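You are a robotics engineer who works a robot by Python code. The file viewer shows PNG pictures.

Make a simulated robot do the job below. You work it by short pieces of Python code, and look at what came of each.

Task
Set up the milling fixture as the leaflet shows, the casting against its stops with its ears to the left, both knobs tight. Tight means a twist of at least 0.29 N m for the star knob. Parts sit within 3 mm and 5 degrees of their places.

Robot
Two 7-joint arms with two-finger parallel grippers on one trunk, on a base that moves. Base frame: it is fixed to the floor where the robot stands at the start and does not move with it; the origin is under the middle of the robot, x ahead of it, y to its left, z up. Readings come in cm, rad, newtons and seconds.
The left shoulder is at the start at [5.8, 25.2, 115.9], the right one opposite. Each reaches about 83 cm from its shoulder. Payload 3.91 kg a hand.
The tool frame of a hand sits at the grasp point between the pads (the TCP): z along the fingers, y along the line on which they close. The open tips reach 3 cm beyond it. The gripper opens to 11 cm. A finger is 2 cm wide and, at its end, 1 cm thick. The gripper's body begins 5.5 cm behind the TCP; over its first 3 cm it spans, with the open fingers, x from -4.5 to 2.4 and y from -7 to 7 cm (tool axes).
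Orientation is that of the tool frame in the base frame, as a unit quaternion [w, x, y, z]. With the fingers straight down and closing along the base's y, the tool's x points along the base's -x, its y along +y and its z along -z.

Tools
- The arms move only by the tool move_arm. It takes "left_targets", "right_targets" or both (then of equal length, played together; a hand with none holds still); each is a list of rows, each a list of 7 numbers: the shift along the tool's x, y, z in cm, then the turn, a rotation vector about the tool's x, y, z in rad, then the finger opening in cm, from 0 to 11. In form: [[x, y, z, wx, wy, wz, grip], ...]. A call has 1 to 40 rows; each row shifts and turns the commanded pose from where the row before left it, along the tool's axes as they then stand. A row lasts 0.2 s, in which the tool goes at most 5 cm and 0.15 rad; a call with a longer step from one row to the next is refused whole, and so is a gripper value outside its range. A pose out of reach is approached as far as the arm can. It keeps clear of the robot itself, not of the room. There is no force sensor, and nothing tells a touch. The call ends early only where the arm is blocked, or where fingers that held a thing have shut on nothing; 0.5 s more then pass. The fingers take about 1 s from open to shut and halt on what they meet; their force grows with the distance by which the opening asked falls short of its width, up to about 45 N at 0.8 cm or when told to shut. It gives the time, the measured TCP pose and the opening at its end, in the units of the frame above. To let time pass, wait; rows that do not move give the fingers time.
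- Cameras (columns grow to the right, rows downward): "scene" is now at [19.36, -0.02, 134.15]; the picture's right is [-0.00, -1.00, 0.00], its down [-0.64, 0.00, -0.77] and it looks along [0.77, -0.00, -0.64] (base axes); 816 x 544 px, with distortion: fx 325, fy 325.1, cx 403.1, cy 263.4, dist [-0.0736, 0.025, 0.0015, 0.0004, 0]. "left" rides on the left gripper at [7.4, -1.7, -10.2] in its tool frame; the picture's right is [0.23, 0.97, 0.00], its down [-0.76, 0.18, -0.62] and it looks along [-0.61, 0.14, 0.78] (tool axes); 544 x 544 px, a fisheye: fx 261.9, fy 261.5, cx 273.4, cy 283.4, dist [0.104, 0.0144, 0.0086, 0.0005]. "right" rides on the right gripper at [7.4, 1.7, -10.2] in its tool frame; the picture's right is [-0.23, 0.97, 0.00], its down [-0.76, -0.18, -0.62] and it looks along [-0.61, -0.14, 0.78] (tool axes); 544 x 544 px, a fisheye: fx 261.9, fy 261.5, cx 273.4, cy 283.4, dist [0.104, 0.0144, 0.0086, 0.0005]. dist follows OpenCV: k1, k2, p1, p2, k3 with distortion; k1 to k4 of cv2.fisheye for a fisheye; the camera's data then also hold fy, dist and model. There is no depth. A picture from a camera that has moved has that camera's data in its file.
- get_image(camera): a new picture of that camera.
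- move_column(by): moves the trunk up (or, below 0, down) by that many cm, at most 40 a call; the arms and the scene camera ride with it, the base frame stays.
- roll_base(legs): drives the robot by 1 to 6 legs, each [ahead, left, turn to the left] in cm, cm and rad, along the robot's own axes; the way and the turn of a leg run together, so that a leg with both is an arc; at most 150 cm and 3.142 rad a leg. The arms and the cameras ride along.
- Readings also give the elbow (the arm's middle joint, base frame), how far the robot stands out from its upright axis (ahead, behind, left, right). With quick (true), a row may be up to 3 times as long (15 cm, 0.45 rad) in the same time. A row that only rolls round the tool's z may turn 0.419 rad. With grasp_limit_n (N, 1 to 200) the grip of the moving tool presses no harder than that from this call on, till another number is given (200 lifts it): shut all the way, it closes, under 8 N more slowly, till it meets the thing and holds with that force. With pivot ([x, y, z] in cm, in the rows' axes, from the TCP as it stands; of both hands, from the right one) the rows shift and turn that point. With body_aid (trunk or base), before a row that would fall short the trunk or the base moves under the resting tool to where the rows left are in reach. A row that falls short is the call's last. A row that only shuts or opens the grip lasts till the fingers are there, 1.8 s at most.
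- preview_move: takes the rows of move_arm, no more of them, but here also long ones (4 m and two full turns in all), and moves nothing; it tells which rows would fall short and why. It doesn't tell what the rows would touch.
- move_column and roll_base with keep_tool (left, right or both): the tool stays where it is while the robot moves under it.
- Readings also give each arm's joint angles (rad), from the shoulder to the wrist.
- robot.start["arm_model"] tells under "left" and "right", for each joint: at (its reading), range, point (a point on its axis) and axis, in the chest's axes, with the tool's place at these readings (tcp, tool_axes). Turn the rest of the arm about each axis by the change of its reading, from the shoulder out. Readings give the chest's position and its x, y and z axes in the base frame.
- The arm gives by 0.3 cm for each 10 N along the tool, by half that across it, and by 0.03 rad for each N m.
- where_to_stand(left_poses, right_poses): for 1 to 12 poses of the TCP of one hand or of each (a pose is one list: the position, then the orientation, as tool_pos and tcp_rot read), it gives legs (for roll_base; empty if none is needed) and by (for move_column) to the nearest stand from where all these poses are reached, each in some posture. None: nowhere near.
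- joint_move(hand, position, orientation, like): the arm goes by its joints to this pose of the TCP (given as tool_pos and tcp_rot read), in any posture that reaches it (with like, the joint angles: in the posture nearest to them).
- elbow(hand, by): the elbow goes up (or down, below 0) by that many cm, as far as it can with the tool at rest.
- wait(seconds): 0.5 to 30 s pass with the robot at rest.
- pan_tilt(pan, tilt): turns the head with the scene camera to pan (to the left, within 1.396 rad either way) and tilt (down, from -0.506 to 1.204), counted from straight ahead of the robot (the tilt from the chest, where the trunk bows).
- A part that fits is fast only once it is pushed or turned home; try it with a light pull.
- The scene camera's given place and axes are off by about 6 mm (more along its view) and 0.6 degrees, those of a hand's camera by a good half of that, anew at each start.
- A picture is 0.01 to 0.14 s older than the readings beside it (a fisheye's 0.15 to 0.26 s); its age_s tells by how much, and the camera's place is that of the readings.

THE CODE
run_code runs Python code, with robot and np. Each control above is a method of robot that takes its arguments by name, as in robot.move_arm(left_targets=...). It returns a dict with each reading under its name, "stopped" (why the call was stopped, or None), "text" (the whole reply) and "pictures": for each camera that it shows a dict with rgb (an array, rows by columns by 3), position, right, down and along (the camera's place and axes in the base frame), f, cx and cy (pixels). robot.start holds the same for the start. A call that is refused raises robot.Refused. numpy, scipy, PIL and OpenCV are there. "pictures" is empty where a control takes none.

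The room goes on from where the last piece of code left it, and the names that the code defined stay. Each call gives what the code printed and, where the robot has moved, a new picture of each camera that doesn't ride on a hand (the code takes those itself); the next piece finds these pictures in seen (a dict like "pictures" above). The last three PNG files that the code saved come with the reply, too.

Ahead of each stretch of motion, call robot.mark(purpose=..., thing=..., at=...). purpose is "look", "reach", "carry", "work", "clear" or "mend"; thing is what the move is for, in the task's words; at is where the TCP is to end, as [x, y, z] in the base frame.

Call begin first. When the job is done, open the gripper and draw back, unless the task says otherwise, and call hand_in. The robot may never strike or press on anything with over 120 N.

Request:
begin()

```text
The code runs in /workdir/runs/start0.
time_s: 0.0
left_tool_pos: [35.49, 9.1, 128.63]
left_tcp_rot: [0.0, -0.001, 1.0, -0.001]
left_finger_gap: 11.01
left_joint angles: [2.648, 0.447, -1.351, 1.724, 2.267, -1.916, 1.473]
left_elbow: [30.69, 37.11, 135.11]
right_tool_pos: [34.72, -25.66, 120.07]
right_tcp_rot: [0.0, -0.001, 1.0, 0.0]
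right_finger_gap: 10.98
right_joint angles: [0.276, 2.391, 0.63, 2.101, -0.695, 1.442, -2.334]
right_elbow: [12.11, -46.59, 140.78]
trunk travel left (down, up): [-42.1, 9.3]
robot x, y, heading: [-0.22, 0.0, -0.0]
stands out: [40.4, 28.2, 43.7, 54.5]
chest position: [3.97, -0.03, 116.68]
chest axes: [[0.9095, 0.0, -0.4157], [0.0, 1.0, 0.0], [0.4157, 0.0, 0.9095]]
head pan, tilt: [-0.002, 0.688]
at 0 s; pictures: scene
```

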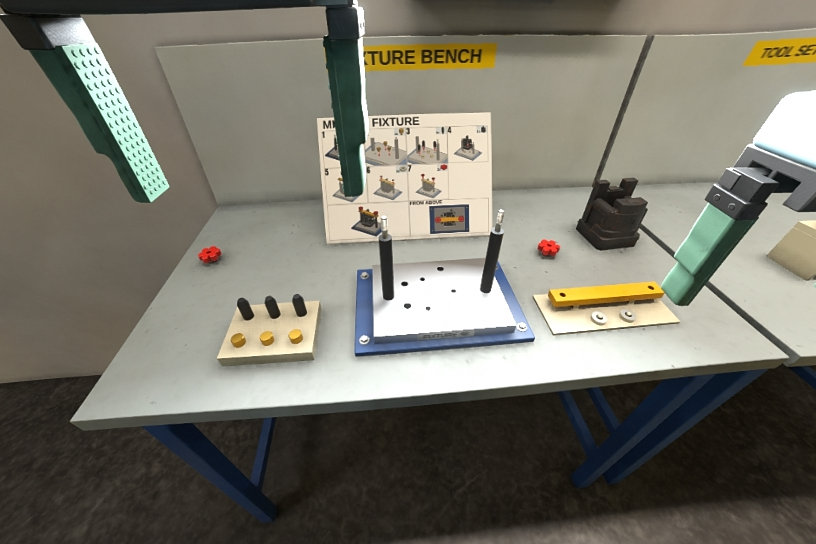

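```python
from PIL import Image
import cv2, os
print(robot.start.keys())
print(robot.start['text'] if 'text' in robot.start else '')
print(robot.start['arm_model'])
P={}
for c in ['scene','left','right']:
    r=robot.get_image(camera=c)
    P[c]=r['pictures'][c]
    print({k:v for k,v in P[c].items() if k!='rgb'})
def save(name,a,s=1):
    im=Image.fromarray(a)
    if s!=1: im=im.resize((int(im.width*s),int(im.height*s)),Image.LANCZOS)
    im.save(name)
save('a.png',P['scene']['rgb'][100:255,305:510],6)
save('l.png',P['left']['rgb'],2)
save('r.png',P['right']['rgb'],2)
```

```text
dict_keys(['stopped', 'text', 'time_s', 'left_tool_pos', 'left_tcp_rot', 'left_finger_gap', 'left_joint angles', 'left_elbow', 'right_tool_pos', 'right_tcp_rot', 'right_finger_gap', 'right_joint angles', 'right_elbow', 'trunk travel left (down, up)', 'robot x, y, heading', 'stands out', 'chest position', 'chest axes', 'head pan, tilt', 'pictures', 'arm_model'])
time_s: 0.0
left_tool_pos: [35.49, 9.1, 128.63]
left_tcp_rot: [0.0, -0.001, 1.0, -0.001]
left_finger_gap: 11.01
left_joint angles: [2.648, 0.447, -1.351, 1.724, 2.267, -1.916, 1.473]
left_elbow: [30.69, 37.11, 135.11]
right_tool_pos: [34.72, -25.66, 120.07]
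right_tcp_rot: [0.0, -0.001, 1.0, 0.0]
right_finger_gap: 10.98
right_joint angles: [0.276, 2.391, 0.63, 2.101, -0.695, 1.442, -2.334]
right_elbow: [12.11, -46.59, 140.78]
trunk travel left (down, up): [-42.1, 9.3]
robot x, y, heading: [-0.22, 0.0, -0.0]
stands out: [40.4, 28.2, 43.7, 54.5]
chest position: [3.97, -0.03, 116.68]
chest axes: [[0.9095, 0.0, -0.4157], [0.0, 1.0, 0.0], [0.4157, 0.0, 0.9095]]
head pan, tilt: [-0.002, 0.688]
{'left': {'at': [2.64697, 0.44698, -1.35106, 1.72369, 2.26631, -1.91707, 1.47271], 'range': [[-1.15192, 2.96706], [-0.40143, 2.56563], [-2.56563, 2.56563], [0.03491, 2.51327], [-2.86234, 2.86234], [-2.00713, 2.00713], [-3.00197, 3.00197]], 'point': [[2.0, 18.2, 0.0], [2.0, 25.2, 0.0], [6.27, 29.52, 7.92], [16.27, 36.95, 27.84], [16.99, 28.63, 33.83], [15.8, 9.08, 41.11], [18.09, 9.08, 36.11]], 'axis': [[0.0, -1.0, 0.0], [-0.8801, 0.0, 0.4747], [-0.4281, -0.4323, -0.7936], [0.9037, -0.1965, -0.3804], [0.0568, 0.9356, -0.3484], [-0.9049, -0.0991, -0.4139], [-0.416, 0.0012, 0.9093]], 'slides': [False, False, False, False, False, False, False], 'tcp': [23.7, 9.06, 23.83], 'tool_axes': [[-0.9093, -0.0012, -0.416], [-0.0006, 1.0, -0.0015], [0.416, -0.0012, -0.9093]]}, 'right': {'at': [0.27646, 2.39058, 0.62954, 2.10155, -0.69429, 1.44129, -2.33403], 'range': [[-1.15192, 2.96706], [-0.40143, 2.56563], [-2.56563, 2.56563], [0.03491, 2.51327], [-2.86234, 2.86234], [-2.00713, 2.00713], [-3.00197, 3.00197]], 'point': [[2.0, -18.2, 0.0], [2.0, -25.2, 0.0], [0.01, -32.01, 7.02], [-2.64, -46.62, 25.22], [4.52, -40.69, 29.61], [18.66, -25.72, 33.12], [20.95, -25.72, 28.11]], 'axis': [[0.0, -1.0, 0.0], [-0.962, 0.0, -0.2729], [-0.1995, -0.6824, 0.7032], [-0.7169, 0.5909, 0.37], [0.6771, 0.7166, 0.1676], [-0.6572, 0.6912, -0.3004], [0.4158, 0.0001, -0.9095]],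 'slides': [False, False, False, False, False, False, False], 'tcp': [26.56, -25.72, 15.84], 'tool_axes': [[-0.9095, 0.0, -0.4158], [0.0, 1.0, 0.0001], [0.4158, 0.0001, -0.9095]]}}
{'position': array([ 1.9360e+01, -2.0000e-02,  1.3415e+02]), 'right': array([-0.002, -1.   ,  0.   ]), 'down': array([-0.6353,  0.0013, -0.7723]), 'along': array([ 0.7723, -0.0016, -0.6353]), 'f': 325.0, 'cx': 403.1, 'cy': 263.4, 'fy': 325.1, 'dist': array([-0.0736,  0.025 ,  0.0015,  0.0004,  0.    ]), 'model': 'radial', 'age_s': 0.052}
{'position': array([ 28.1 ,   7.37, 138.68]), 'right': array([-2.284e-01,  9.736e-01,  4.000e-04]), 'down': array([0.762 , 0.1785, 0.6226]), 'along': array([ 0.606 ,  0.1425, -0.7826]), 'f': 261.9, 'cx': 273.4, 'cy': 283.4, 'fy': 261.5, 'dist': array([0.104 , 0.0144, 0.0086, 0.0005]), 'model': 'fisheye', 'age_s': 0.193}
{'position': array([ 27.4 , -23.99, 130.38]), 'right': array([2.274e-01, 9.737e-01, 5.000e-04]), 'down': array([ 0.7621, -0.1783,  0.6224]), 'along': array([ 0.6061, -0.1411, -0.7828]), 'f': 261.9, 'cx': 273.4, 'cy': 283.4, 'fy': 261.5, 'dist': array([0.104 , 0.0144, 0.0086, 0.0005]), 'model': 'fisheye', 'age_s': 0.238}
at 0 s; pictures: a.png, l.png, r.png
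```

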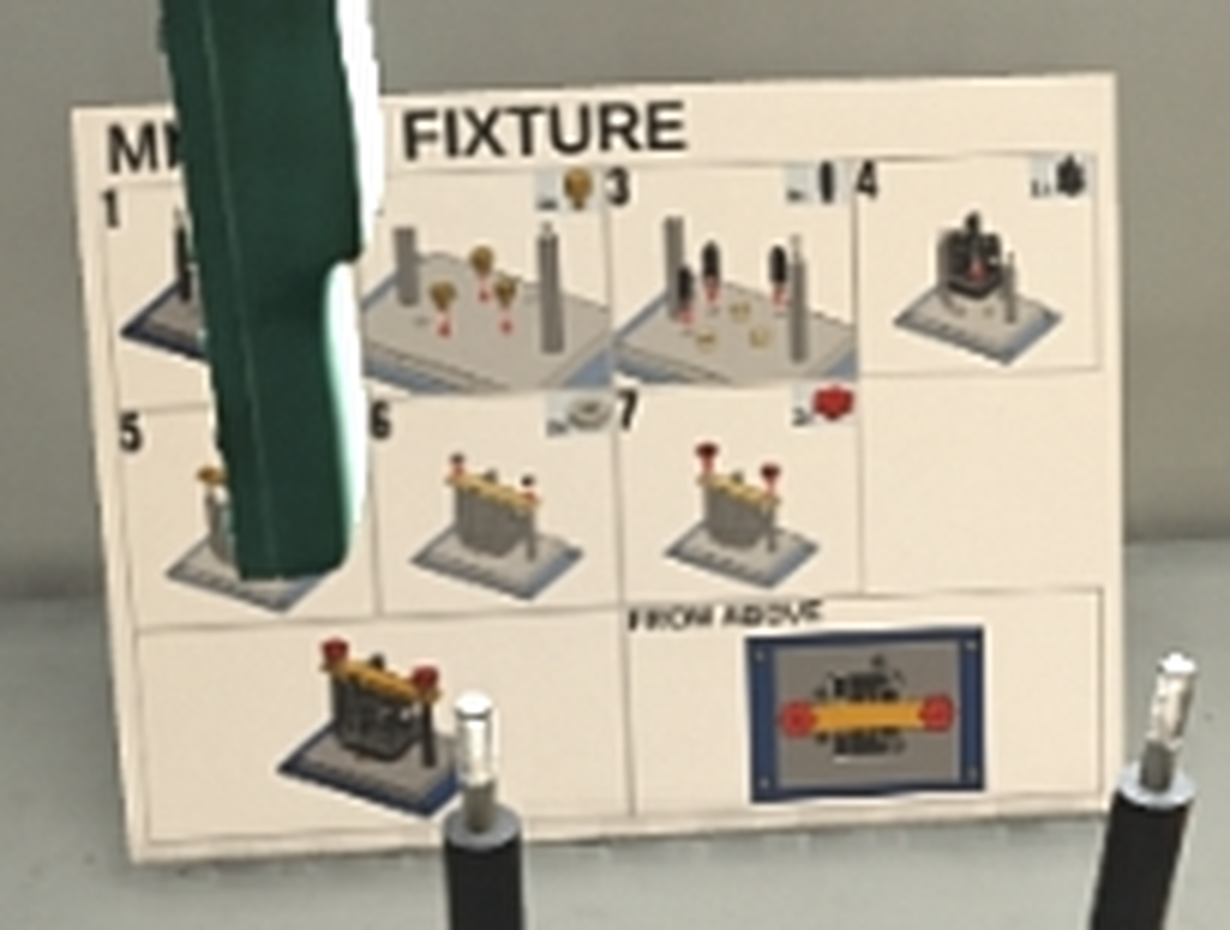

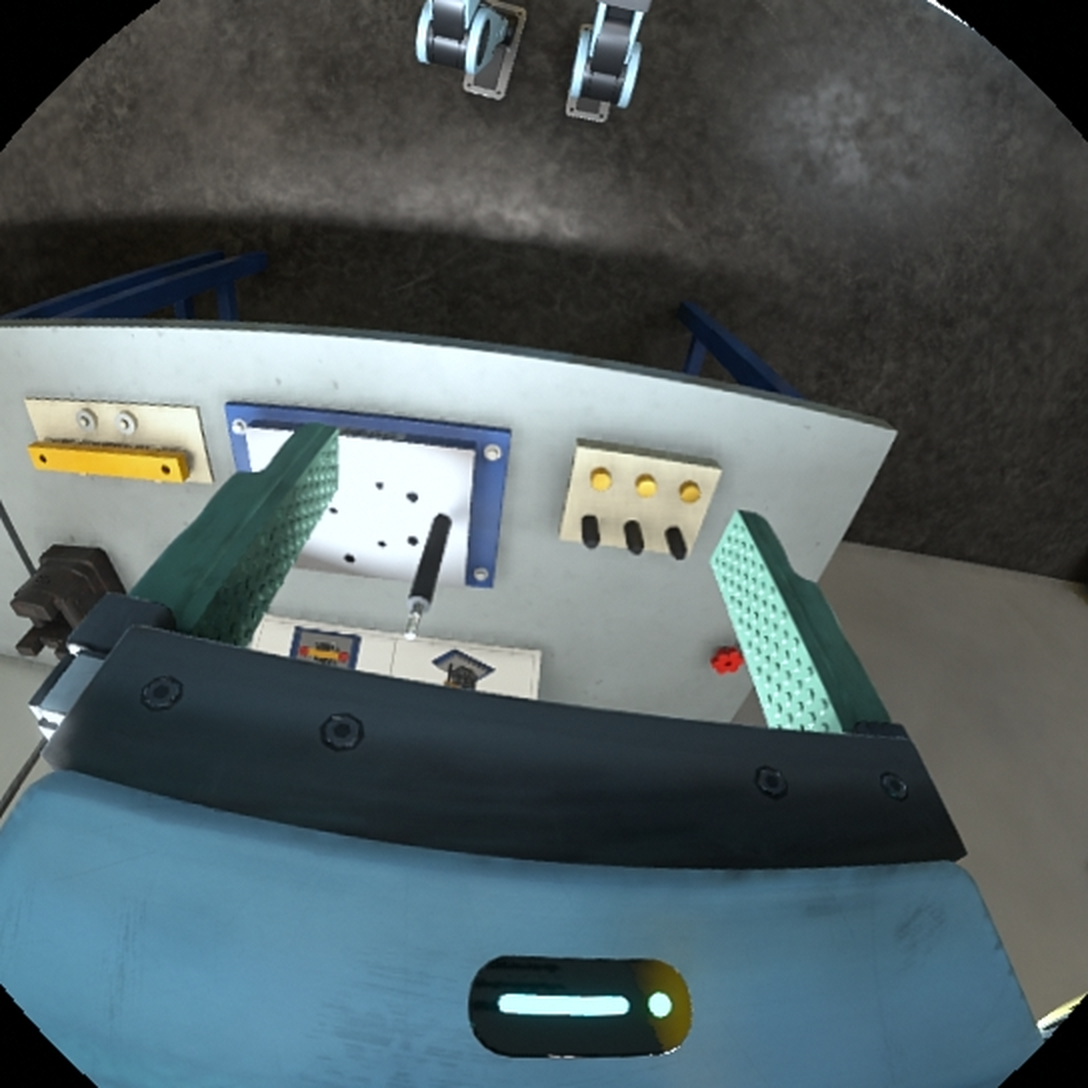

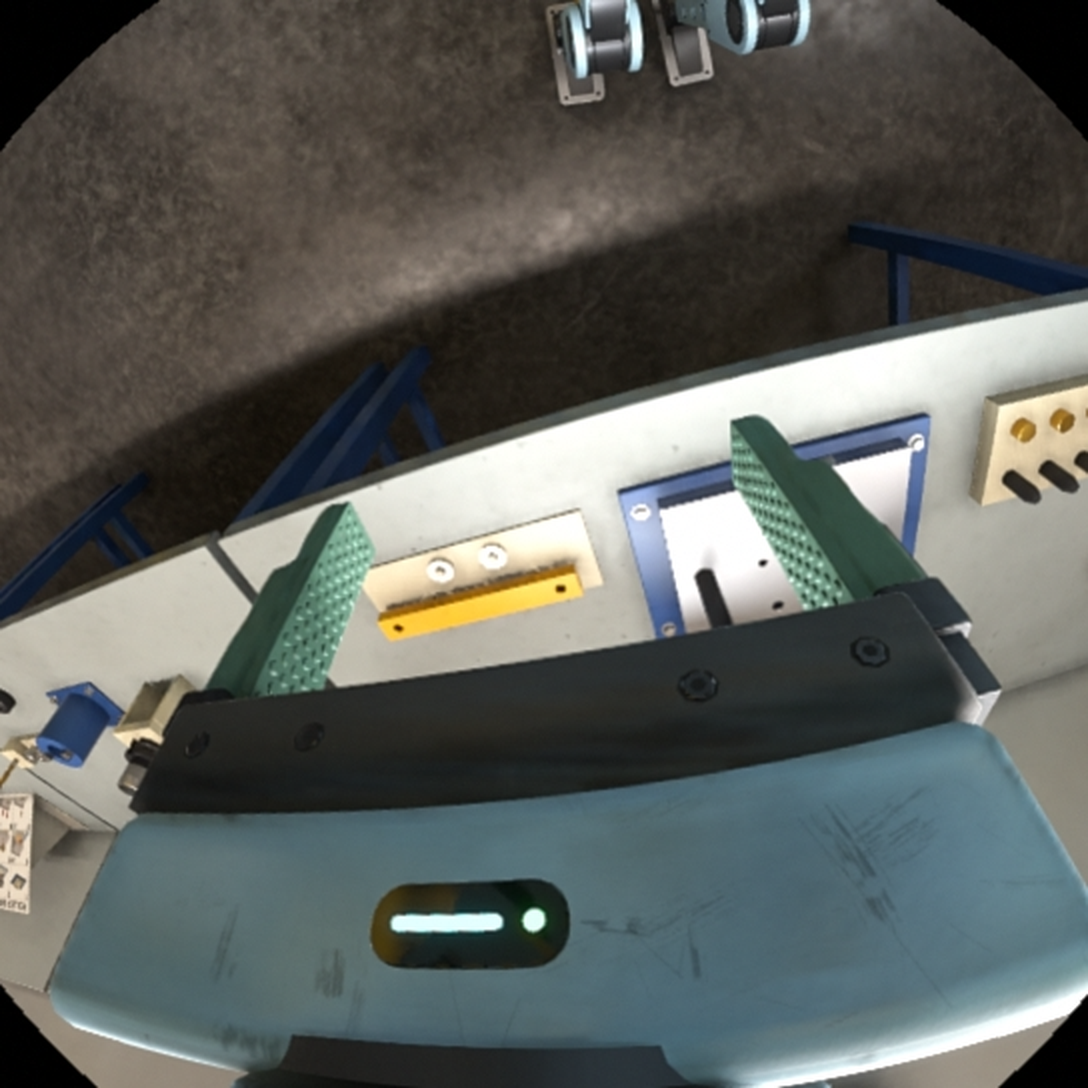

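```python
from scipy.spatial.transform import Rotation as Rot
from scipy.optimize import least_squares
np.set_printoptions(precision=3,suppress=True,linewidth=150)
def Kof(p): return np.array([[p['f'],0,p['cx']],[0,p.get('fy',p['f']),p['cy']],[0,0,1.]])
def Rof(p):
    R=np.array([p['right'],p['down'],p['along']],float).T
    u,s,vt=np.linalg.svd(R); return u@vt
def rays(p,uv):
    uv=np.array(uv,float).reshape(-1,1,2)
    if p['model']=='fisheye':
        xy=(uv[:,0]-[p['cx'],p['cy']])/[p['f'],p['fy']]
        td=np.linalg.norm(xy,axis=1); th=td.copy(); k=p['dist']
        for _ in range(20):
            f=th*(1+k[0]*th**2+k[1]*th**4+k[2]*th**6+k[3]*th**8)-td
            th-=f/(1+3*k[0]*th**2+5*k[1]*th**4+7*k[2]*th**6+9*k[3]*th**8)
        d=np.c_[xy/np.maximum(td,1e-9)[:,None]*np.sin(th)[:,None],np.cos(th)]
    else:
        n=cv2.undistortPointsIter(uv,Kof(p),np.array(p['dist']),None,None,(3,50,1e-9)).reshape(-1,2)
        d=np.c_[n,np.ones(len(n))]; d/=np.linalg.norm(d,axis=1)[:,None]
    return d@Rof(p).T
def proj(p,X):
    X=np.array(X,float).reshape(-1,3)
    c=(X-p['position'])@Rof(p); k=p['dist']
    if p['model']=='fisheye':
        r=np.hypot(c[:,0],c[:,1]); th=np.arctan2(r,c[:,2])
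        td=th*(1+k[0]*th**2+k[1]*th**4+k[2]*th**6+k[3]*th**8)
        xy=c[:,:2]*(td/np.maximum(r,1e-9))[:,None]
    else:
        x=c[:,0]/c[:,2]; y=c[:,1]/c[:,2]; r2=x*x+y*y
        g=1+k[0]*r2+k[1]*r2**2+k[4]*r2**3
        xy=np.c_[x*g+2*k[2]*x*y+k[3]*(r2+2*x*x), y*g+k[2]*(r2+2*y*y)+2*k[3]*x*y]
    return xy*[p['f'],p['fy']]+[p['cx'],p['cy']]
def onz(p,uv,z):
    d=rays(p,uv); o=np.array(p['position']); return o+d*((z-o[2])/d[:,2])[:,None]
def tri(obs):
    A=np.zeros((3,3));b=np.zeros(3)
    for p,uv in obs:
        d=rays(p,uv)[0]; M=np.eye(3)-np.outer(d,d); A+=M; b+=M@p['position']
    X=np.linalg.solve(A,b)
    return X,[np.round(proj(p,X)[0]-uv,1) for p,uv in obs]
def zoom(name,p,box,s=6,grid=20,pts=None,gamma=1):
    a=p['rgb'] if isinstance(p,dict) else p
    x0,y0,x1,y1=box
    c=a[y0:y1,x0:x1]
    if gamma!=1: c=(255*(c/255.)**gamma).astype(np.uint8)
    im=cv2.resize(c,None,fx=s,fy=s,interpolation=cv2.INTER_CUBIC)
    if grid:
        for x in range((x0//grid+1)*grid,x1,grid):
            X=int((x-x0+.5)*s); cv2.line(im,(X,0),(X,8),(255,0,255),1); cv2.putText(im,str(x),(X-12,20),0,.4,(255,0,255),1)
        for y in range((y0//grid+1)*grid,y1,grid):
            Y=int((y-y0+.5)*s); cv2.line(im,(0,Y),(8,Y),(255,0,255),1); cv2.putText(im,str(y),(10,Y+4),0,.4,(255,0,255),1)
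    if pts is not None:
        for q in np.array(pts).reshape(-1,2):
            cv2.circle(im,(int((q[0]-x0+.5)*s),int((q[1]-y0+.5)*s)),1,(0,255,0),-1)
    Image.fromarray(im).save(name)
S0=P['scene'];L0=P['left'];R0=P['right']
zoom('a.png',S0,(340,195,550,365),6)
zoom('b.png',S0,(520,165,700,345),6,gamma=.7)
zoom('c.png',S0,(185,235,335,375),7)
```

```text
at 0 s; pictures: a.png, b.png, c.png
```

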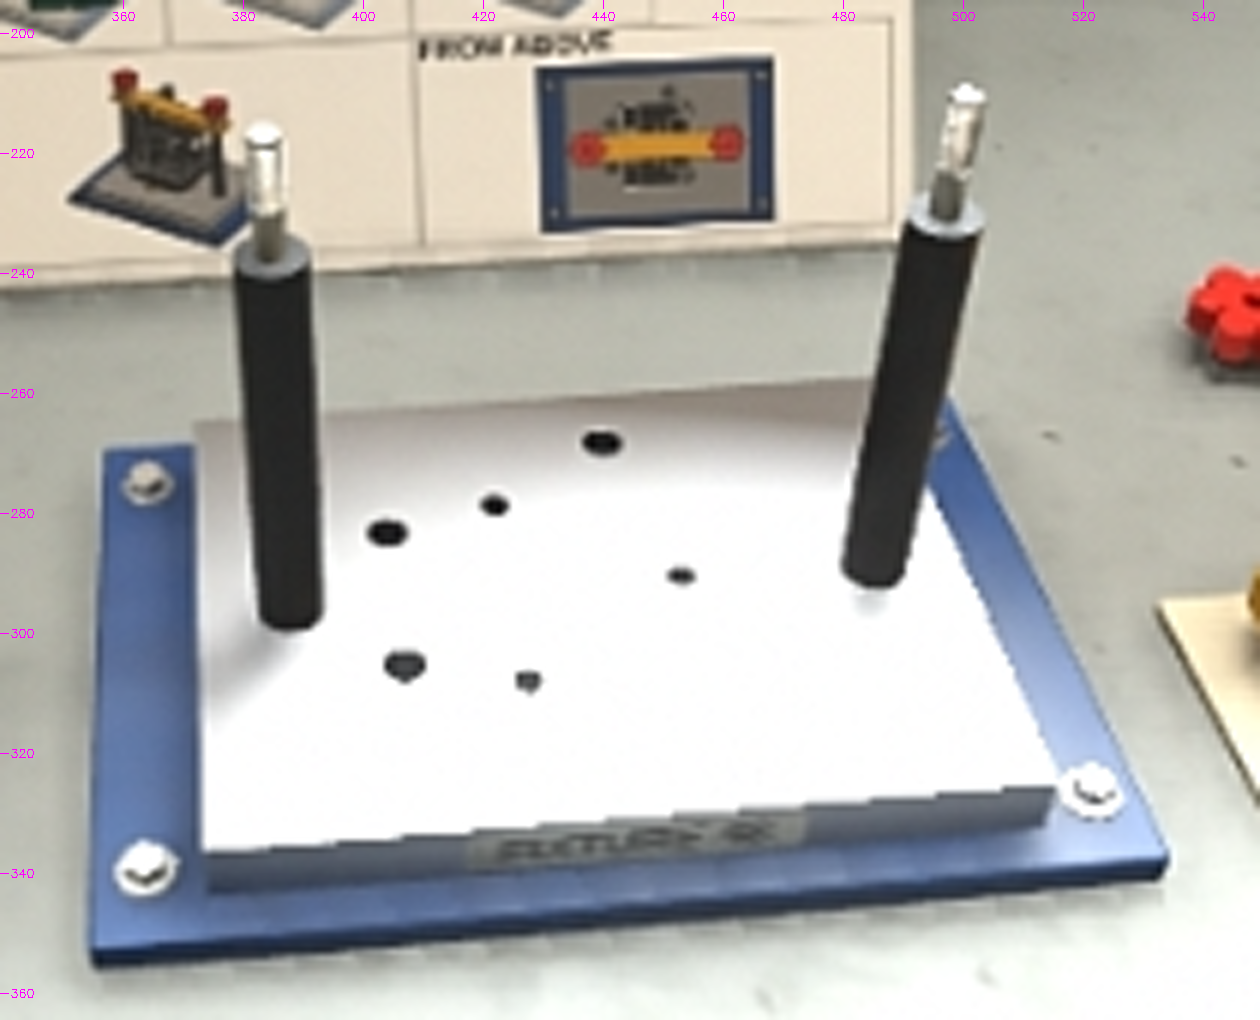

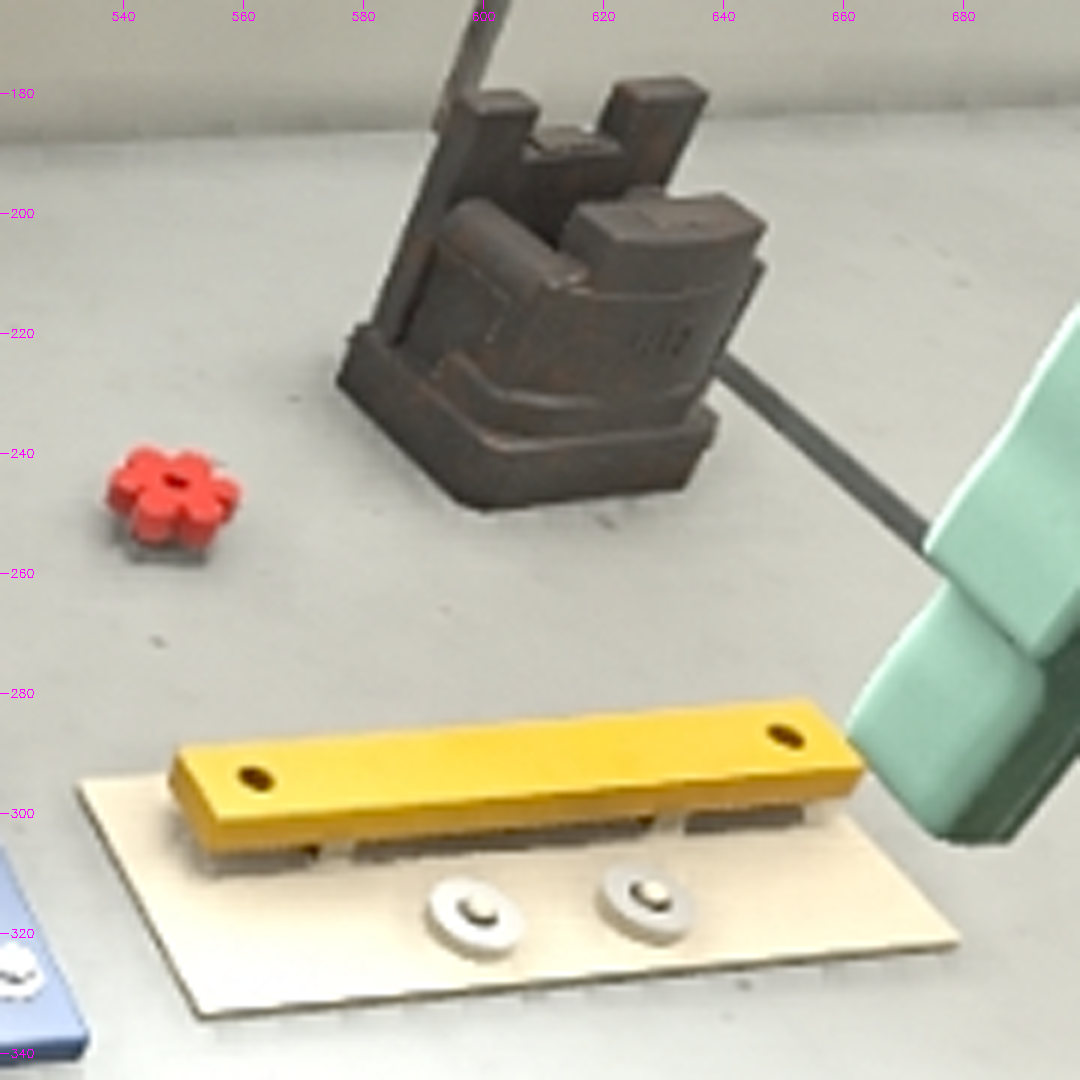

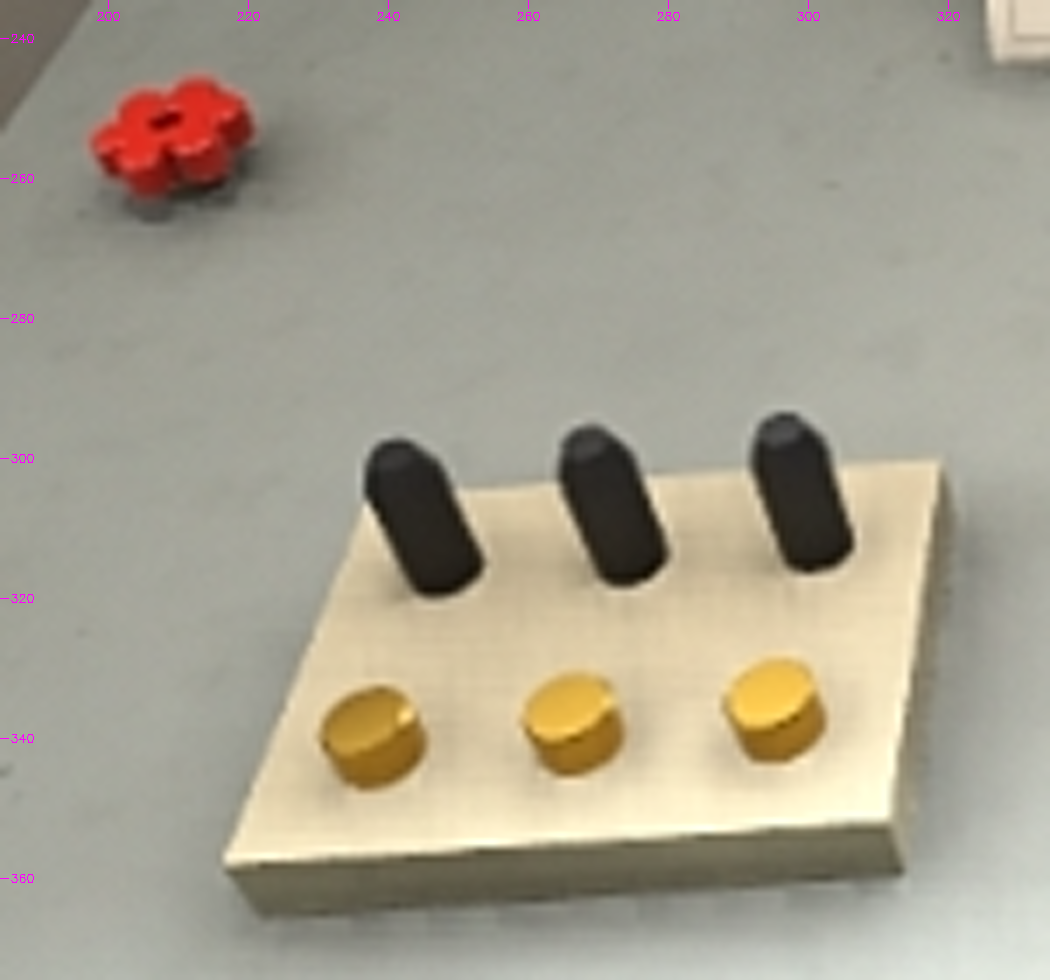

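```python
zoom('a.png',L0,(100,190,380,350),5)
zoom('b.png',R0,(300,180,544,330),5)
zoom('c.png',R0,(170,240,320,330),8)
```

```text
at 0 s; pictures: a.png, b.png, c.png
```

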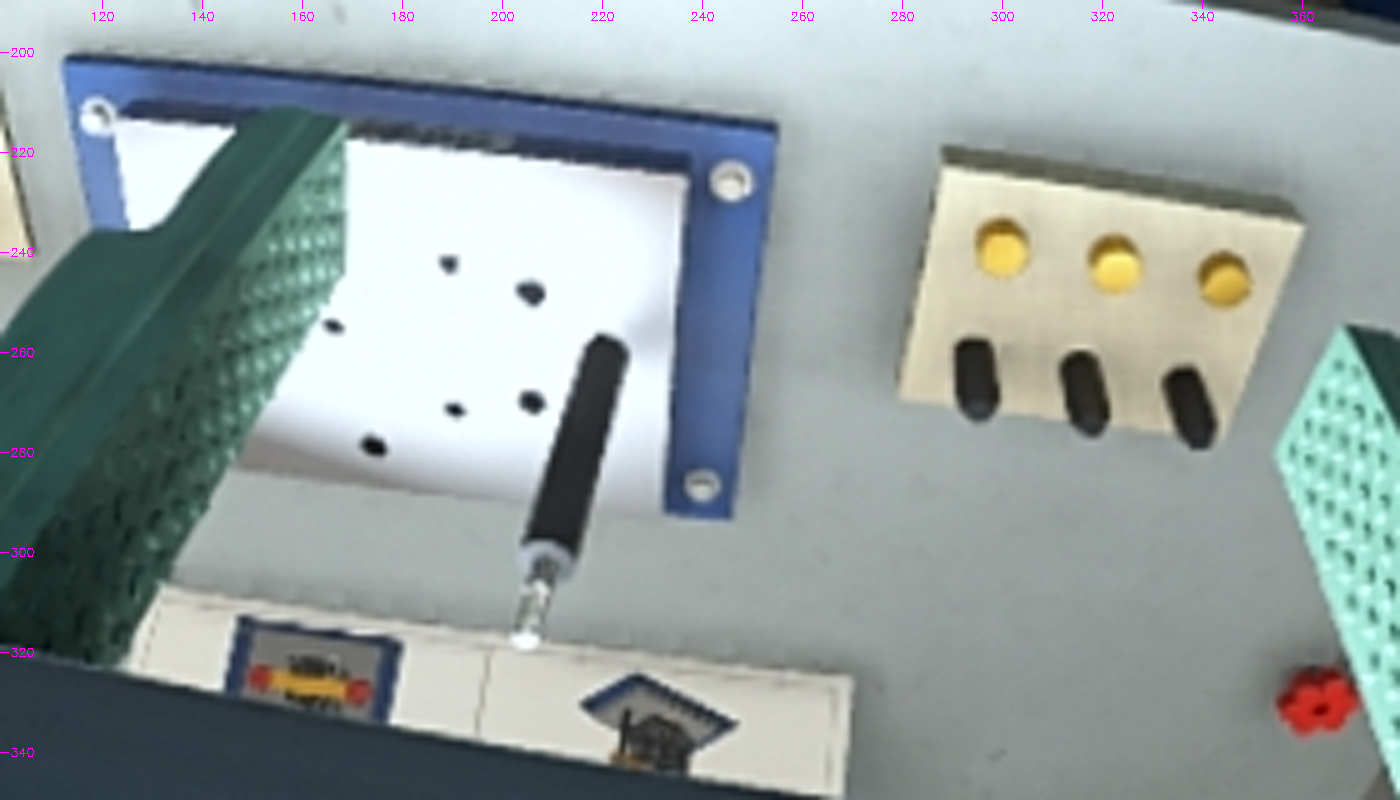

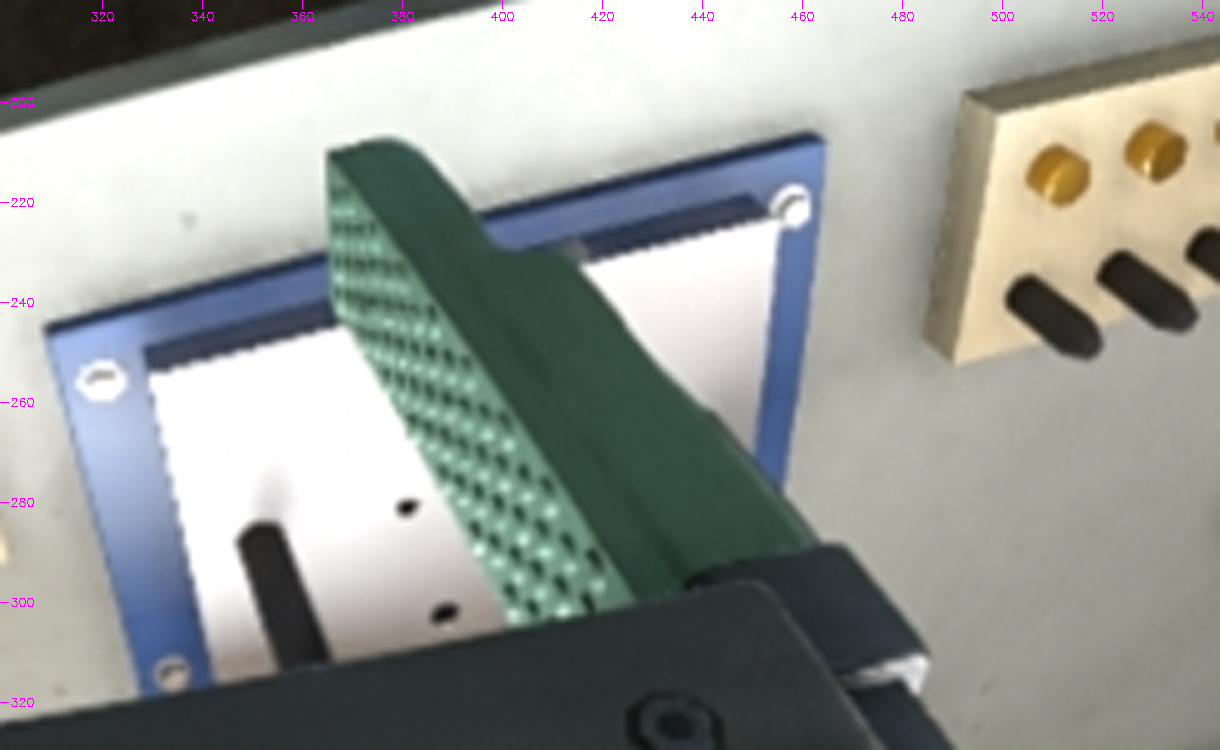

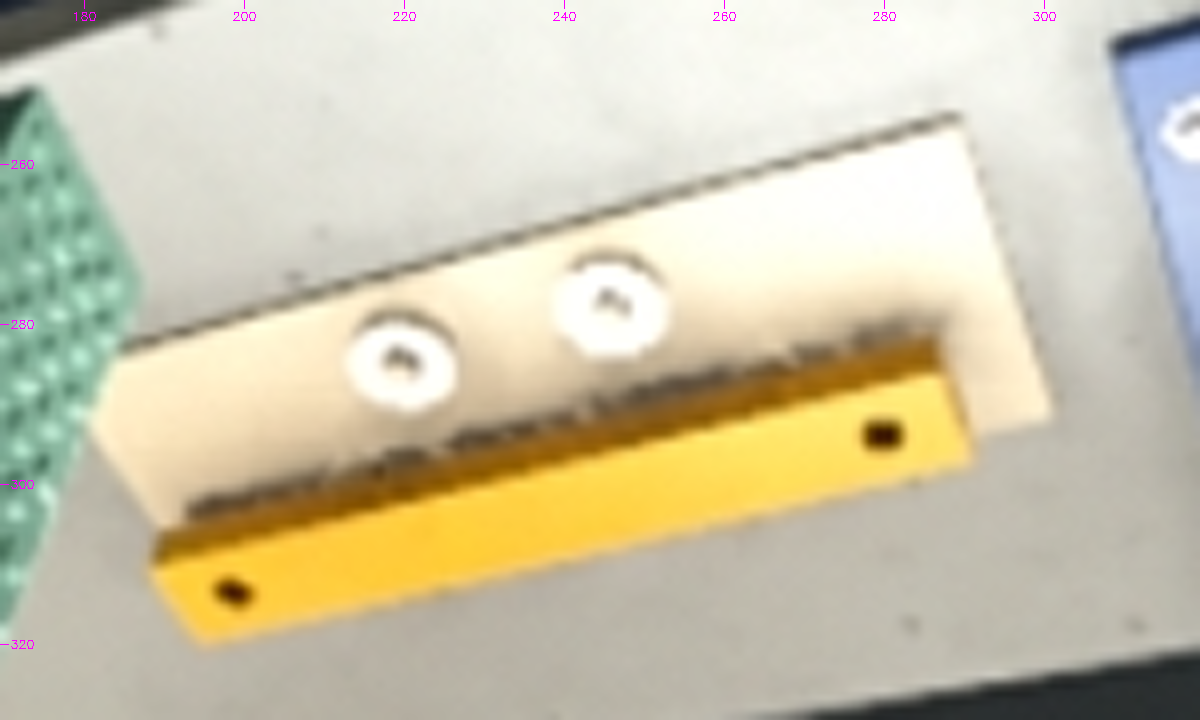

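```python
def zp(box,s): return lambda X,Y: np.array([box[0]+X/s-.5,box[1]+Y/s-.5])
sa=zp((340,195),6); sb=zp((520,165),6); sc=zp((185,235),7)
la=zp((100,190),5); rb=zp((300,180),5); rc=zp((170,240),8)
OBS={
'hA':[(S0,sa(528,681)),(L0,la(449,264))],
'hB':[(S0,sa(494,505)),(L0,la(455,410))],
'hC':[(S0,sa(681,576)),(L0,la(333,326)),(R0,rb(407,508))],
'HA':[(S0,sa(405,665)),(L0,la(530,293))],
'HB':[(S0,sa(387,533)),(L0,la(532,402))],
'HC':[(S0,sa(602,443)),(L0,la(373,446)),(R0,rb(445,613))],
'pFL':[(S0,sa(203,852)),(L0,la(688,177)),(R0,rb(779,220))],
'pFR':[(S0,sa(1057,785)),(L0,la(113,119)),(R0,rb(149,376))],
'bFL':[(S0,sa(90,950)),(L0,la(779,130)),(R0,rb(826,141))],
'bFR':[(S0,sa(1169,858)),(L0,la(63,64)),(R0,rb(46,336))],
'studL':[(S0,sa(263,134)),(L0,la(525,640))],
'shL':[(S0,sa(272,258)),(L0,la(547,560))],
'btn1':[(S0,sc(771,693)),(L0,la(1002,254)),(R0,rb(1063,180))],
'btn2':[(S0,sc(570,708)),(L0,la(1116,270)),(R0,rb(1162,156))],
'btn3':[(S0,sc(368,720)),(L0,la(1226,286))],
'pin1':[(S0,sc(783,428)),(L0,la(979,410)),(R0,rb(1088,346))],
'pin2':[(S0,sc(588,441)),(L0,la(1092,425)),(R0,rb(1184,320))],
'pin3':[(S0,sc(394,454)),(L0,la(1199,438))],
'kFR':[(S0,sc(890,820)),(L0,la(942,166)),(R0,rb(998,115))],
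'kFL':[(S0,sc(224,862)),(L0,la(1305,224))],
'kBR':[(S0,sc(941,461)),(L0,la(901,399)),(R0,rb(956,364))],
'knobL':[(S0,sc(165,121)),(L0,la(1320,709))],
'barL':[(S0,sb(256,778)),(R0,rc(883,435))],
'barR':[(S0,sb(785,737)),(R0,rc(233,592))],
'w1':[(S0,sb(476,910)),(R0,rc(611,309))],
'w2':[(S0,sb(649,896)),(R0,rc(402,367))],
'tFL':[(S0,sb(200,1015)),(R0,rc(960,122))],
'tBL':[(S0,sb(78,781)),(R0,rc(1054,418))],
}
for k,o in OBS.items(): print(k,*tri(o))
```

```text
hA [57.664 -3.965 92.327] [array([-2. ,  1.4]), array([-1.9,  0.8])]
hB [65.125 -3.343 92.425] [array([-1.8,  1.3]), array([-1.7,  0.7])]
hC [63.539 -9.621 90.112] [array([-0.2,  3.9]), array([-1.1,  1.2]), array([1.1, 1.9])]
HA [58.364 -0.445 92.286] [array([-1.9,  1.3]), array([-1.8,  0.8])]
HB [64.051  0.061 92.225] [array([-1.8,  1.3]), array([-1.7,  0.7])]
HC [70.042 -7.669 90.177] [array([-0.2,  3.6]), array([-0.9,  0.9]), array([1., 2.])]
pFL [52.958  5.155 89.909] [array([-1.6,  3.8]), array([-1.9,  1. ]), array([0.9, 1.7])]
pFR [ 54.911 -19.555  90.081] [array([0.3, 4.4]), array([-1.2,  1.3]), array([1.4, 2.1])]
bFL [51.199  8.404 87.624] [array([-2. ,  4.3]), array([-2.3,  1.3]), array([1. , 1.6])]
bFR [ 53.715 -22.982  88.056] [array([0.1, 4.9]), array([-1.5,  1.2]), array([1.5, 2.5])]
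studL [ 61.649   3.058 108.315] [array([-1.1,  0.9]), array([-1.2,  0.6])]
shL [ 61.366   3.028 104.645] [array([-1.6,  1.2]), array([-1.6,  0.8])]
btn1 [53.479 18.683 89.819] [array([-2.2,  4.2]), array([-2.1,  0.5]), array([1. , 2.5])]
btn2 [52.999 23.606 89.882] [array([-2.9,  3.9]), array([-2.3,  0.4]), array([0.8, 2.3])]
btn3 [52.002 27.936 91.263] [array([-3.9,  1.6]), array([-2.8,  0.8])]
pin1 [59.27  19.106 93.193] [array([-2.1,  3.6]), array([-1.9,  0.4]), array([0.8, 2.3])]
pin2 [58.895 24.098 93.157] [array([-2.6,  3.3]), array([-2.1,  0.2]), array([0.7, 2.2])]
pin3 [57.898 28.491 94.208] [array([-3.1,  1.2]), array([-2.4,  0.7])]
kFR [50.533 15.295 88.943] [array([-2.2,  4. ]), array([-2.1,  0.7]), array([0.9, 2. ])]
kFL [48.94  30.704 89.906] [array([-4.4,  1.7]), array([-3. ,  0.8])]
kBR [62.394 16.479 88.896] [array([-2.3,  2.9]), array([-1.9,  0.2]), array([0.5, 1.9])]
knobL [78.359 46.046 89.058] [array([-2.2,  0.7]), array([-1.6,  0.4])]
barL [ 61.87  -30.403  90.757] [array([1.1, 3.6]), array([1.3, 3.2])]
barR [ 63.215 -48.78   91.088] [array([1.6, 3.6]), array([1.4, 3.1])]
w1 [ 57.62  -36.345  89.201] [array([1.7, 3.9]), array([1.6, 3.3])]
w2 [ 58.048 -42.104  89.325] [array([1.8, 3.6]), array([1.6, 3.1])]
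tFL [ 54.8   -26.912  88.039] [array([1.3, 3.4]), array([1.4, 2.9])]
tBL [ 64.769 -26.279  87.823] [array([0.9, 3.2]), array([1.1, 2.8])]
at 0 s; pictures: none, as the robot has not moved
```

```python
S0['cam']='scene';L0['cam']='left';R0['cam']='right'
CAL={c:np.zeros(6) for c in ['scene','left','right']}
def cor(p,cal=None):
    c=(cal or CAL)[p['cam']]
    R=Rof(p); q=dict(p); q['position']=np.array(p['position'])+R@c[:3]
    R2=R@Rot.from_rotvec(c[3:]).as_matrix()
    q['right'],q['down'],q['along']=R2.T
    return q
def ba0(OBS):
    ks=list(OBS); X0=np.array([tri(OBS[k])[0] for k in ks])
    def f(v):
        cal={'scene':v[0:6],'left':v[6:12],'right':v[12:18]}; X=v[18:].reshape(-1,3); r=[]
        cache={}
        for k,x in zip(ks,X):
            for p,uv in OBS[k]:
                if id(p) not in cache: cache[id(p)]=cor(p,cal)
                r+=list((proj(cache[id(p)],x)[0]-uv)/.4)
        r+=list(v[0:3]/.45)+list(v[3:6]/.007)
        for o in (6,12): r+=list(v[o:o+3]/.25)+list(v[o+3:o+6]/.004)
        return np.array(r)
    s=least_squares(f,np.r_[np.zeros(18),X0.ravel()])
    return s,dict(zip(ks,s.x[18:].reshape(-1,3)))
s,W=ba0(OBS); print(s.x[:18].reshape(3,6),np.sqrt(np.mean(s.fun**2)))
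CAL={'scene':s.x[0:6],'left':s.x[6:12],'right':s.x[12:18]}
for k in W: print(k,W[k])
Sc=cor(S0)
zt=W['tFL'][2]-.3
print('edge',onz(Sc,[(72,422),(400,393),(788,357)],zt))
print('casting',onz(Sc,[sb(336,381),sb(470,508),sb(685,488)],zt))
print('knobR',onz(Sc,[sb(176,481)],zt+2.2))
print('leaflet',onz(Sc,[(327,243),(492,235)],zt), 'back',onz(Sc,[(217,206),(590,187)],zt))
def qyaw(a):
    R=Rot.from_euler('z',a)*Rot.from_quat([0,1,0,0]); x,y,z,w=R.as_quat(); return [w,x,y,z]
r=robot.where_to_stand(left_poses=[[53,19,92]+qyaw(0),[53,28,92]+qyaw(0),[70,-8,95]+qyaw(0),[79,47,91]+qyaw(0),[62,3,112]+qyaw(0)],right_poses=[[84,-54,98]+qyaw(0),[79,-35,91]+qyaw(0),[58,-36,91]+qyaw(0),[62,3,112]+qyaw(0),[63,-5,115]+qyaw(1.57)])
print(r['text'])
```

```text
[[-0.037  0.369 -0.764 -0.006 -0.003  0.009]
 [-0.067 -0.033  0.349 -0.    -0.003 -0.003]
 [ 0.021  0.183 -0.151 -0.001  0.003  0.002]] 0.46753383778649044
hA [59.075 -4.281 89.843]
hB [66.738 -3.605 90.131]
hC [63.52  -9.536 89.875]
HA [59.61  -0.547 90.063]
HB [65.449 -0.018 90.115]
HC [69.992 -7.577 90.   ]
pFL [52.838  5.31  89.794]
pFR [ 54.954 -19.565  89.642]
bFL [51.073  8.572 87.527]
bFR [ 53.78  -23.048  87.525]
studL [ 62.321   3.097 107.443]
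shL [ 62.196   3.066 103.528]
btn1 [53.301 18.829 89.866]
btn2 [52.787 23.716 89.99 ]
btn3 [52.265 28.554 90.22 ]
pin1 [59.066 19.205 93.278]
pin2 [58.657 24.167 93.294]
pin3 [58.036 28.929 93.538]
kFR [50.367 15.466 88.929]
kFL [49.153 31.406 88.812]
kBR [62.178 16.58  88.954]
knobL [77.688 45.88  89.254]
barL [ 61.955 -30.503  90.047]
barR [ 63.488 -49.339  90.069]
w1 [ 57.851 -36.665  88.156]
w2 [ 58.33  -42.601  88.176]
tFL [ 54.923 -26.997  87.093]
tBL [ 64.892 -26.302  87.086]
edge [[ 39.177  50.289  86.793]
 [ 44.111   0.789  86.793]
 [ 49.224 -66.997  86.793]]
casting [[ 89.705 -45.947  86.793]
 [ 80.385 -47.673  86.793]
 [ 81.683 -57.664  86.793]]
knobR [[ 79.373 -34.325  88.993]]
leaflet [[ 83.832  19.079  86.793]
 [ 86.61  -22.665  86.793]] back [[103.687  56.397  86.793]
 [113.754 -61.133  86.793]]
legs: None
by: None
at 0 s; pictures: scene
```

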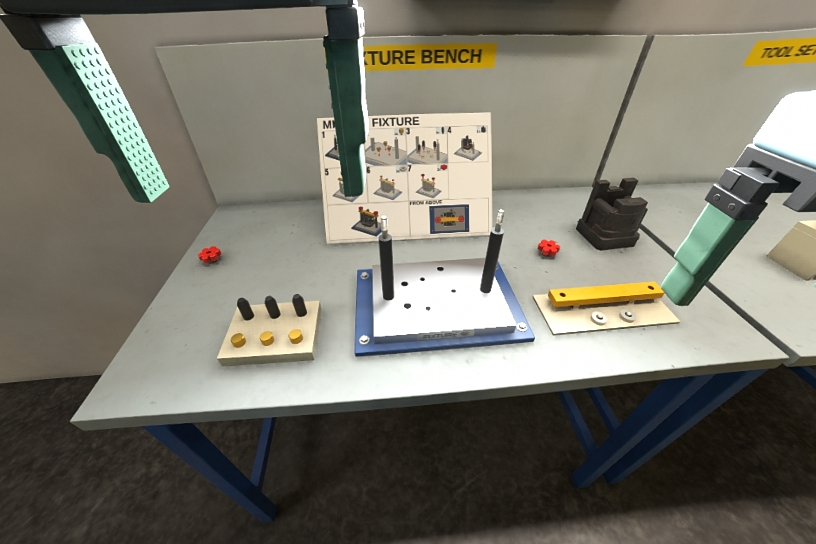

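```python
AM=robot.start['arm_model']
def fk(h,q,chest=None):
    m=AM[h]; R=np.eye(3); t=np.zeros(3); pts=[]
    for i in range(7):
        a=np.array(m['axis'][i]); a=a/np.linalg.norm(a); p=np.array(m['point'][i])
        pts.append(R@p+t)
        Ri=cv2.Rodrigues(a*(q[i]-m['at'][i]))[0]
        t=t+R@(p-Ri@p); R=R@Ri
    pos=R@np.array(m['tcp'])+t; Rt=R@np.array(m['tool_axes']).T; pts=np.array(pts)
    if chest is not None:
        cp,cR=chest; pos=cR@pos+cp; Rt=cR@Rt; pts=pts@cR.T+cp
    return pos,Rt,pts
def chest_of(r): return np.array(r['chest position']),np.array(r['chest axes']).T
r0=robot.start
for h in ['left','right']:
    p,R,pts=fk(h,r0[h+'_joint angles'],chest_of(r0)); print(p,r0[h+'_tool_pos'],pts[3],'\n',R)
def Ryaw(a): return (Rot.from_euler('z',a)*Rot.from_quat([0,1,0,0])).as_matrix()
def ik(h,pos,R,q0,chest,w=0.02,marg=0.03):
    lo,hi=np.array(AM[h]['range']).T
    def f(q):
        p,Rt,_=fk(h,q,chest); return np.r_[p-pos,30*cv2.Rodrigues(R.T@Rt)[0].ravel(),w*(q-q0)]
    s=least_squares(f,np.clip(q0,lo+marg+1e-3,hi-marg-1e-3),bounds=(lo+marg,hi-marg))
    return s.x,np.linalg.norm(s.fun[:6])
for nm,kw in dict(
 L=dict(left_poses=[[53,19,92]+qyaw(0),[53,28,92]+qyaw(0),[70,-8,95]+qyaw(0),[62,3,112]+qyaw(0)]),
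 L2=dict(left_poses=[[53,19,92]+qyaw(0),[53,28,92]+qyaw(0),[70,-8,95]+qyaw(0),[62,3,112]+qyaw(0),[78,46,91]+qyaw(0)]),
 R=dict(right_poses=[[85,-52,98]+qyaw(0)]),
 R2=dict(right_poses=[[79,-35,91]+qyaw(0),[58,-36,91]+qyaw(0),[62,3,112]+qyaw(0)]),
 R3=dict(right_poses=[[85,-52,98]+qyaw(0),[63,-5,115]+qyaw(1.57)])).items():
    print(nm,robot.where_to_stand(**kw)['text'])
```

```text
[ 35.402   9.009 128.528] [35.49, 9.1, 128.63] [ 30.32   36.921 135.262] 
 [[-1.    -0.001  0.001]
 [-0.001  1.    -0.002]
 [-0.001 -0.002 -1.   ]]
[ 34.726 -25.758 120.055] [34.72, -25.66, 120.07] [ 12.065 -46.638 140.722] 
 [[-1.    -0.     0.   ]
 [-0.     1.    -0.001]
 [-0.    -0.001 -1.   ]]
L legs: [[15.0, -15.0, 0.0]]
by: 0.0
L2 legs: [[15.0, 0.0, 0.0], [0.0, 0.0, -0.262]]
by: 0.0
R legs: [[30.0, -15.0, 0.0]]
by: 0.0
R2 legs: [[30.0, 7.5, 0.0]]
by: 0.0
R3 legs: [[30.0, -7.5, 0.0], [0.0, 0.0, 0.262]]
by: 0.0
at 0 s; pictures: scene
```

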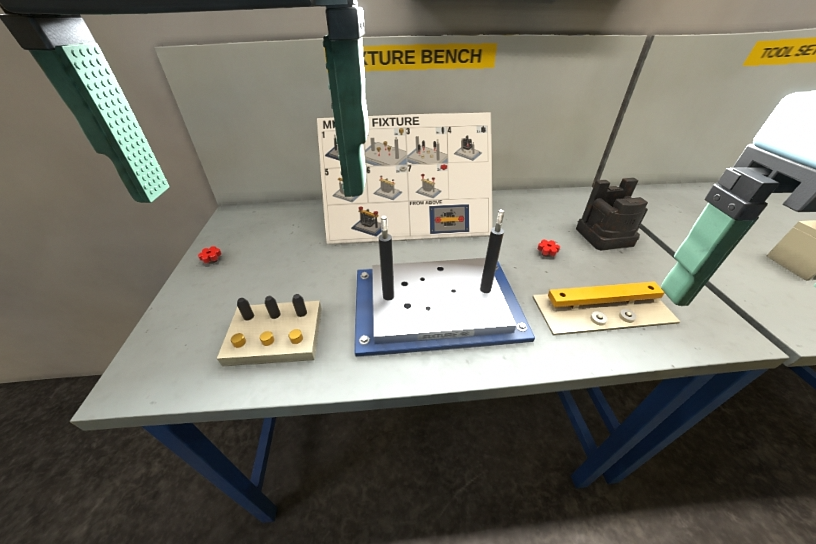

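```python
robot.mark(purpose="reach",thing="rest buttons at the fixture bench",at=[57.6,7.5,128.6])
r=robot.roll_base(legs=[[23,-5.5,0.084]]); print(r['text'])
robot.mark(purpose="look",thing="fixture and leaflet",at=list(map(float,r['left_tool_pos'])))
r=robot.pan_tilt(pan=-0.05,tilt=0.92); print(r['text'])
ST=r
def snap(c):
    r=robot.get_image(camera=c); p=r['pictures'][c]; p['cam']=c
    p['rd']={k:v for k,v in r.items() if k not in('pictures',)}
    return p
S1=snap('scene');L1=snap('left');R1=snap('right')
print(L1['rd'].keys())
for p in (S1,L1,R1): print(p['position'],p['along'])
save('l.png',L1['rgb'],2);save('r.png',R1['rgb'],2)
```

```text
time_s: 1.9
left_tool_pos: [57.48, 7.57, 128.59]
left_tcp_rot: [0.001, -0.044, 0.999, -0.001]
left_finger_gap: 11.01
left_joint angles: [2.648, 0.447, -1.351, 1.724, 2.267, -1.916, 1.473]
left_elbow: [50.28, 34.86, 135.01]
right_tool_pos: [59.69, -27.28, 120.13]
right_tcp_rot: [0.001, -0.043, 0.999, 0.0]
right_finger_gap: 10.98
right_joint angles: [0.276, 2.391, 0.63, 2.101, -0.695, 1.442, -2.334]
right_elbow: [39.06, -50.05, 140.78]
trunk travel left (down, up): [-42.1, 9.3]
robot x, y, heading: [23.39, -4.44, 0.083]
stands out: [40.2, 28.3, 43.8, 54.4]
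chest position: [26.91, -4.08, 116.77]
chest axes: [[0.9068, 0.0781, -0.4144], [-0.086, 0.9963, -0.0003], [0.4128, 0.0359, 0.9101]]
head pan, tilt: [-0.002, 0.688]
time_s: 3.0
left_tool_pos: [57.53, 7.51, 128.52]
left_tcp_rot: [0.0, -0.044, 0.999, -0.001]
left_finger_gap: 11.01
left_joint angles: [2.648, 0.447, -1.351, 1.724, 2.267, -1.916, 1.473]
left_elbow: [50.28, 34.86, 135.01]
right_tool_pos: [59.8, -27.15, 120.21]
right_tcp_rot: [0.0, -0.043, 0.999, 0.0]
right_finger_gap: 10.98
right_joint angles: [0.276, 2.391, 0.63, 2.101, -0.695, 1.442, -2.334]
right_elbow: [39.06, -50.05, 140.78]
trunk travel left (down, up): [-42.1, 9.3]
robot x, y, heading: [23.39, -4.45, 0.083]
stands out: [40.3, 28.2, 43.7, 54.5]
chest position: [27.14, -4.26, 116.7]
chest axes: [[0.9062, 0.0782, -0.4156], [-0.086, 0.9963, 0.0], [0.414, 0.0357, 0.9096]]
head pan, tilt: [-0.019, 0.777]
cut short: leg 1
dict_keys(['stopped', 'text', 'taken'])
[ 41.96  -3.09 133.38] [ 0.712  0.047 -0.701]
[ 50.47   5.12 138.88] [ 0.593  0.195 -0.781]
[ 52.5  -26.08 130.29] [ 0.617 -0.089 -0.782]
at 3 s; pictures: scene, l.png, r.png
```

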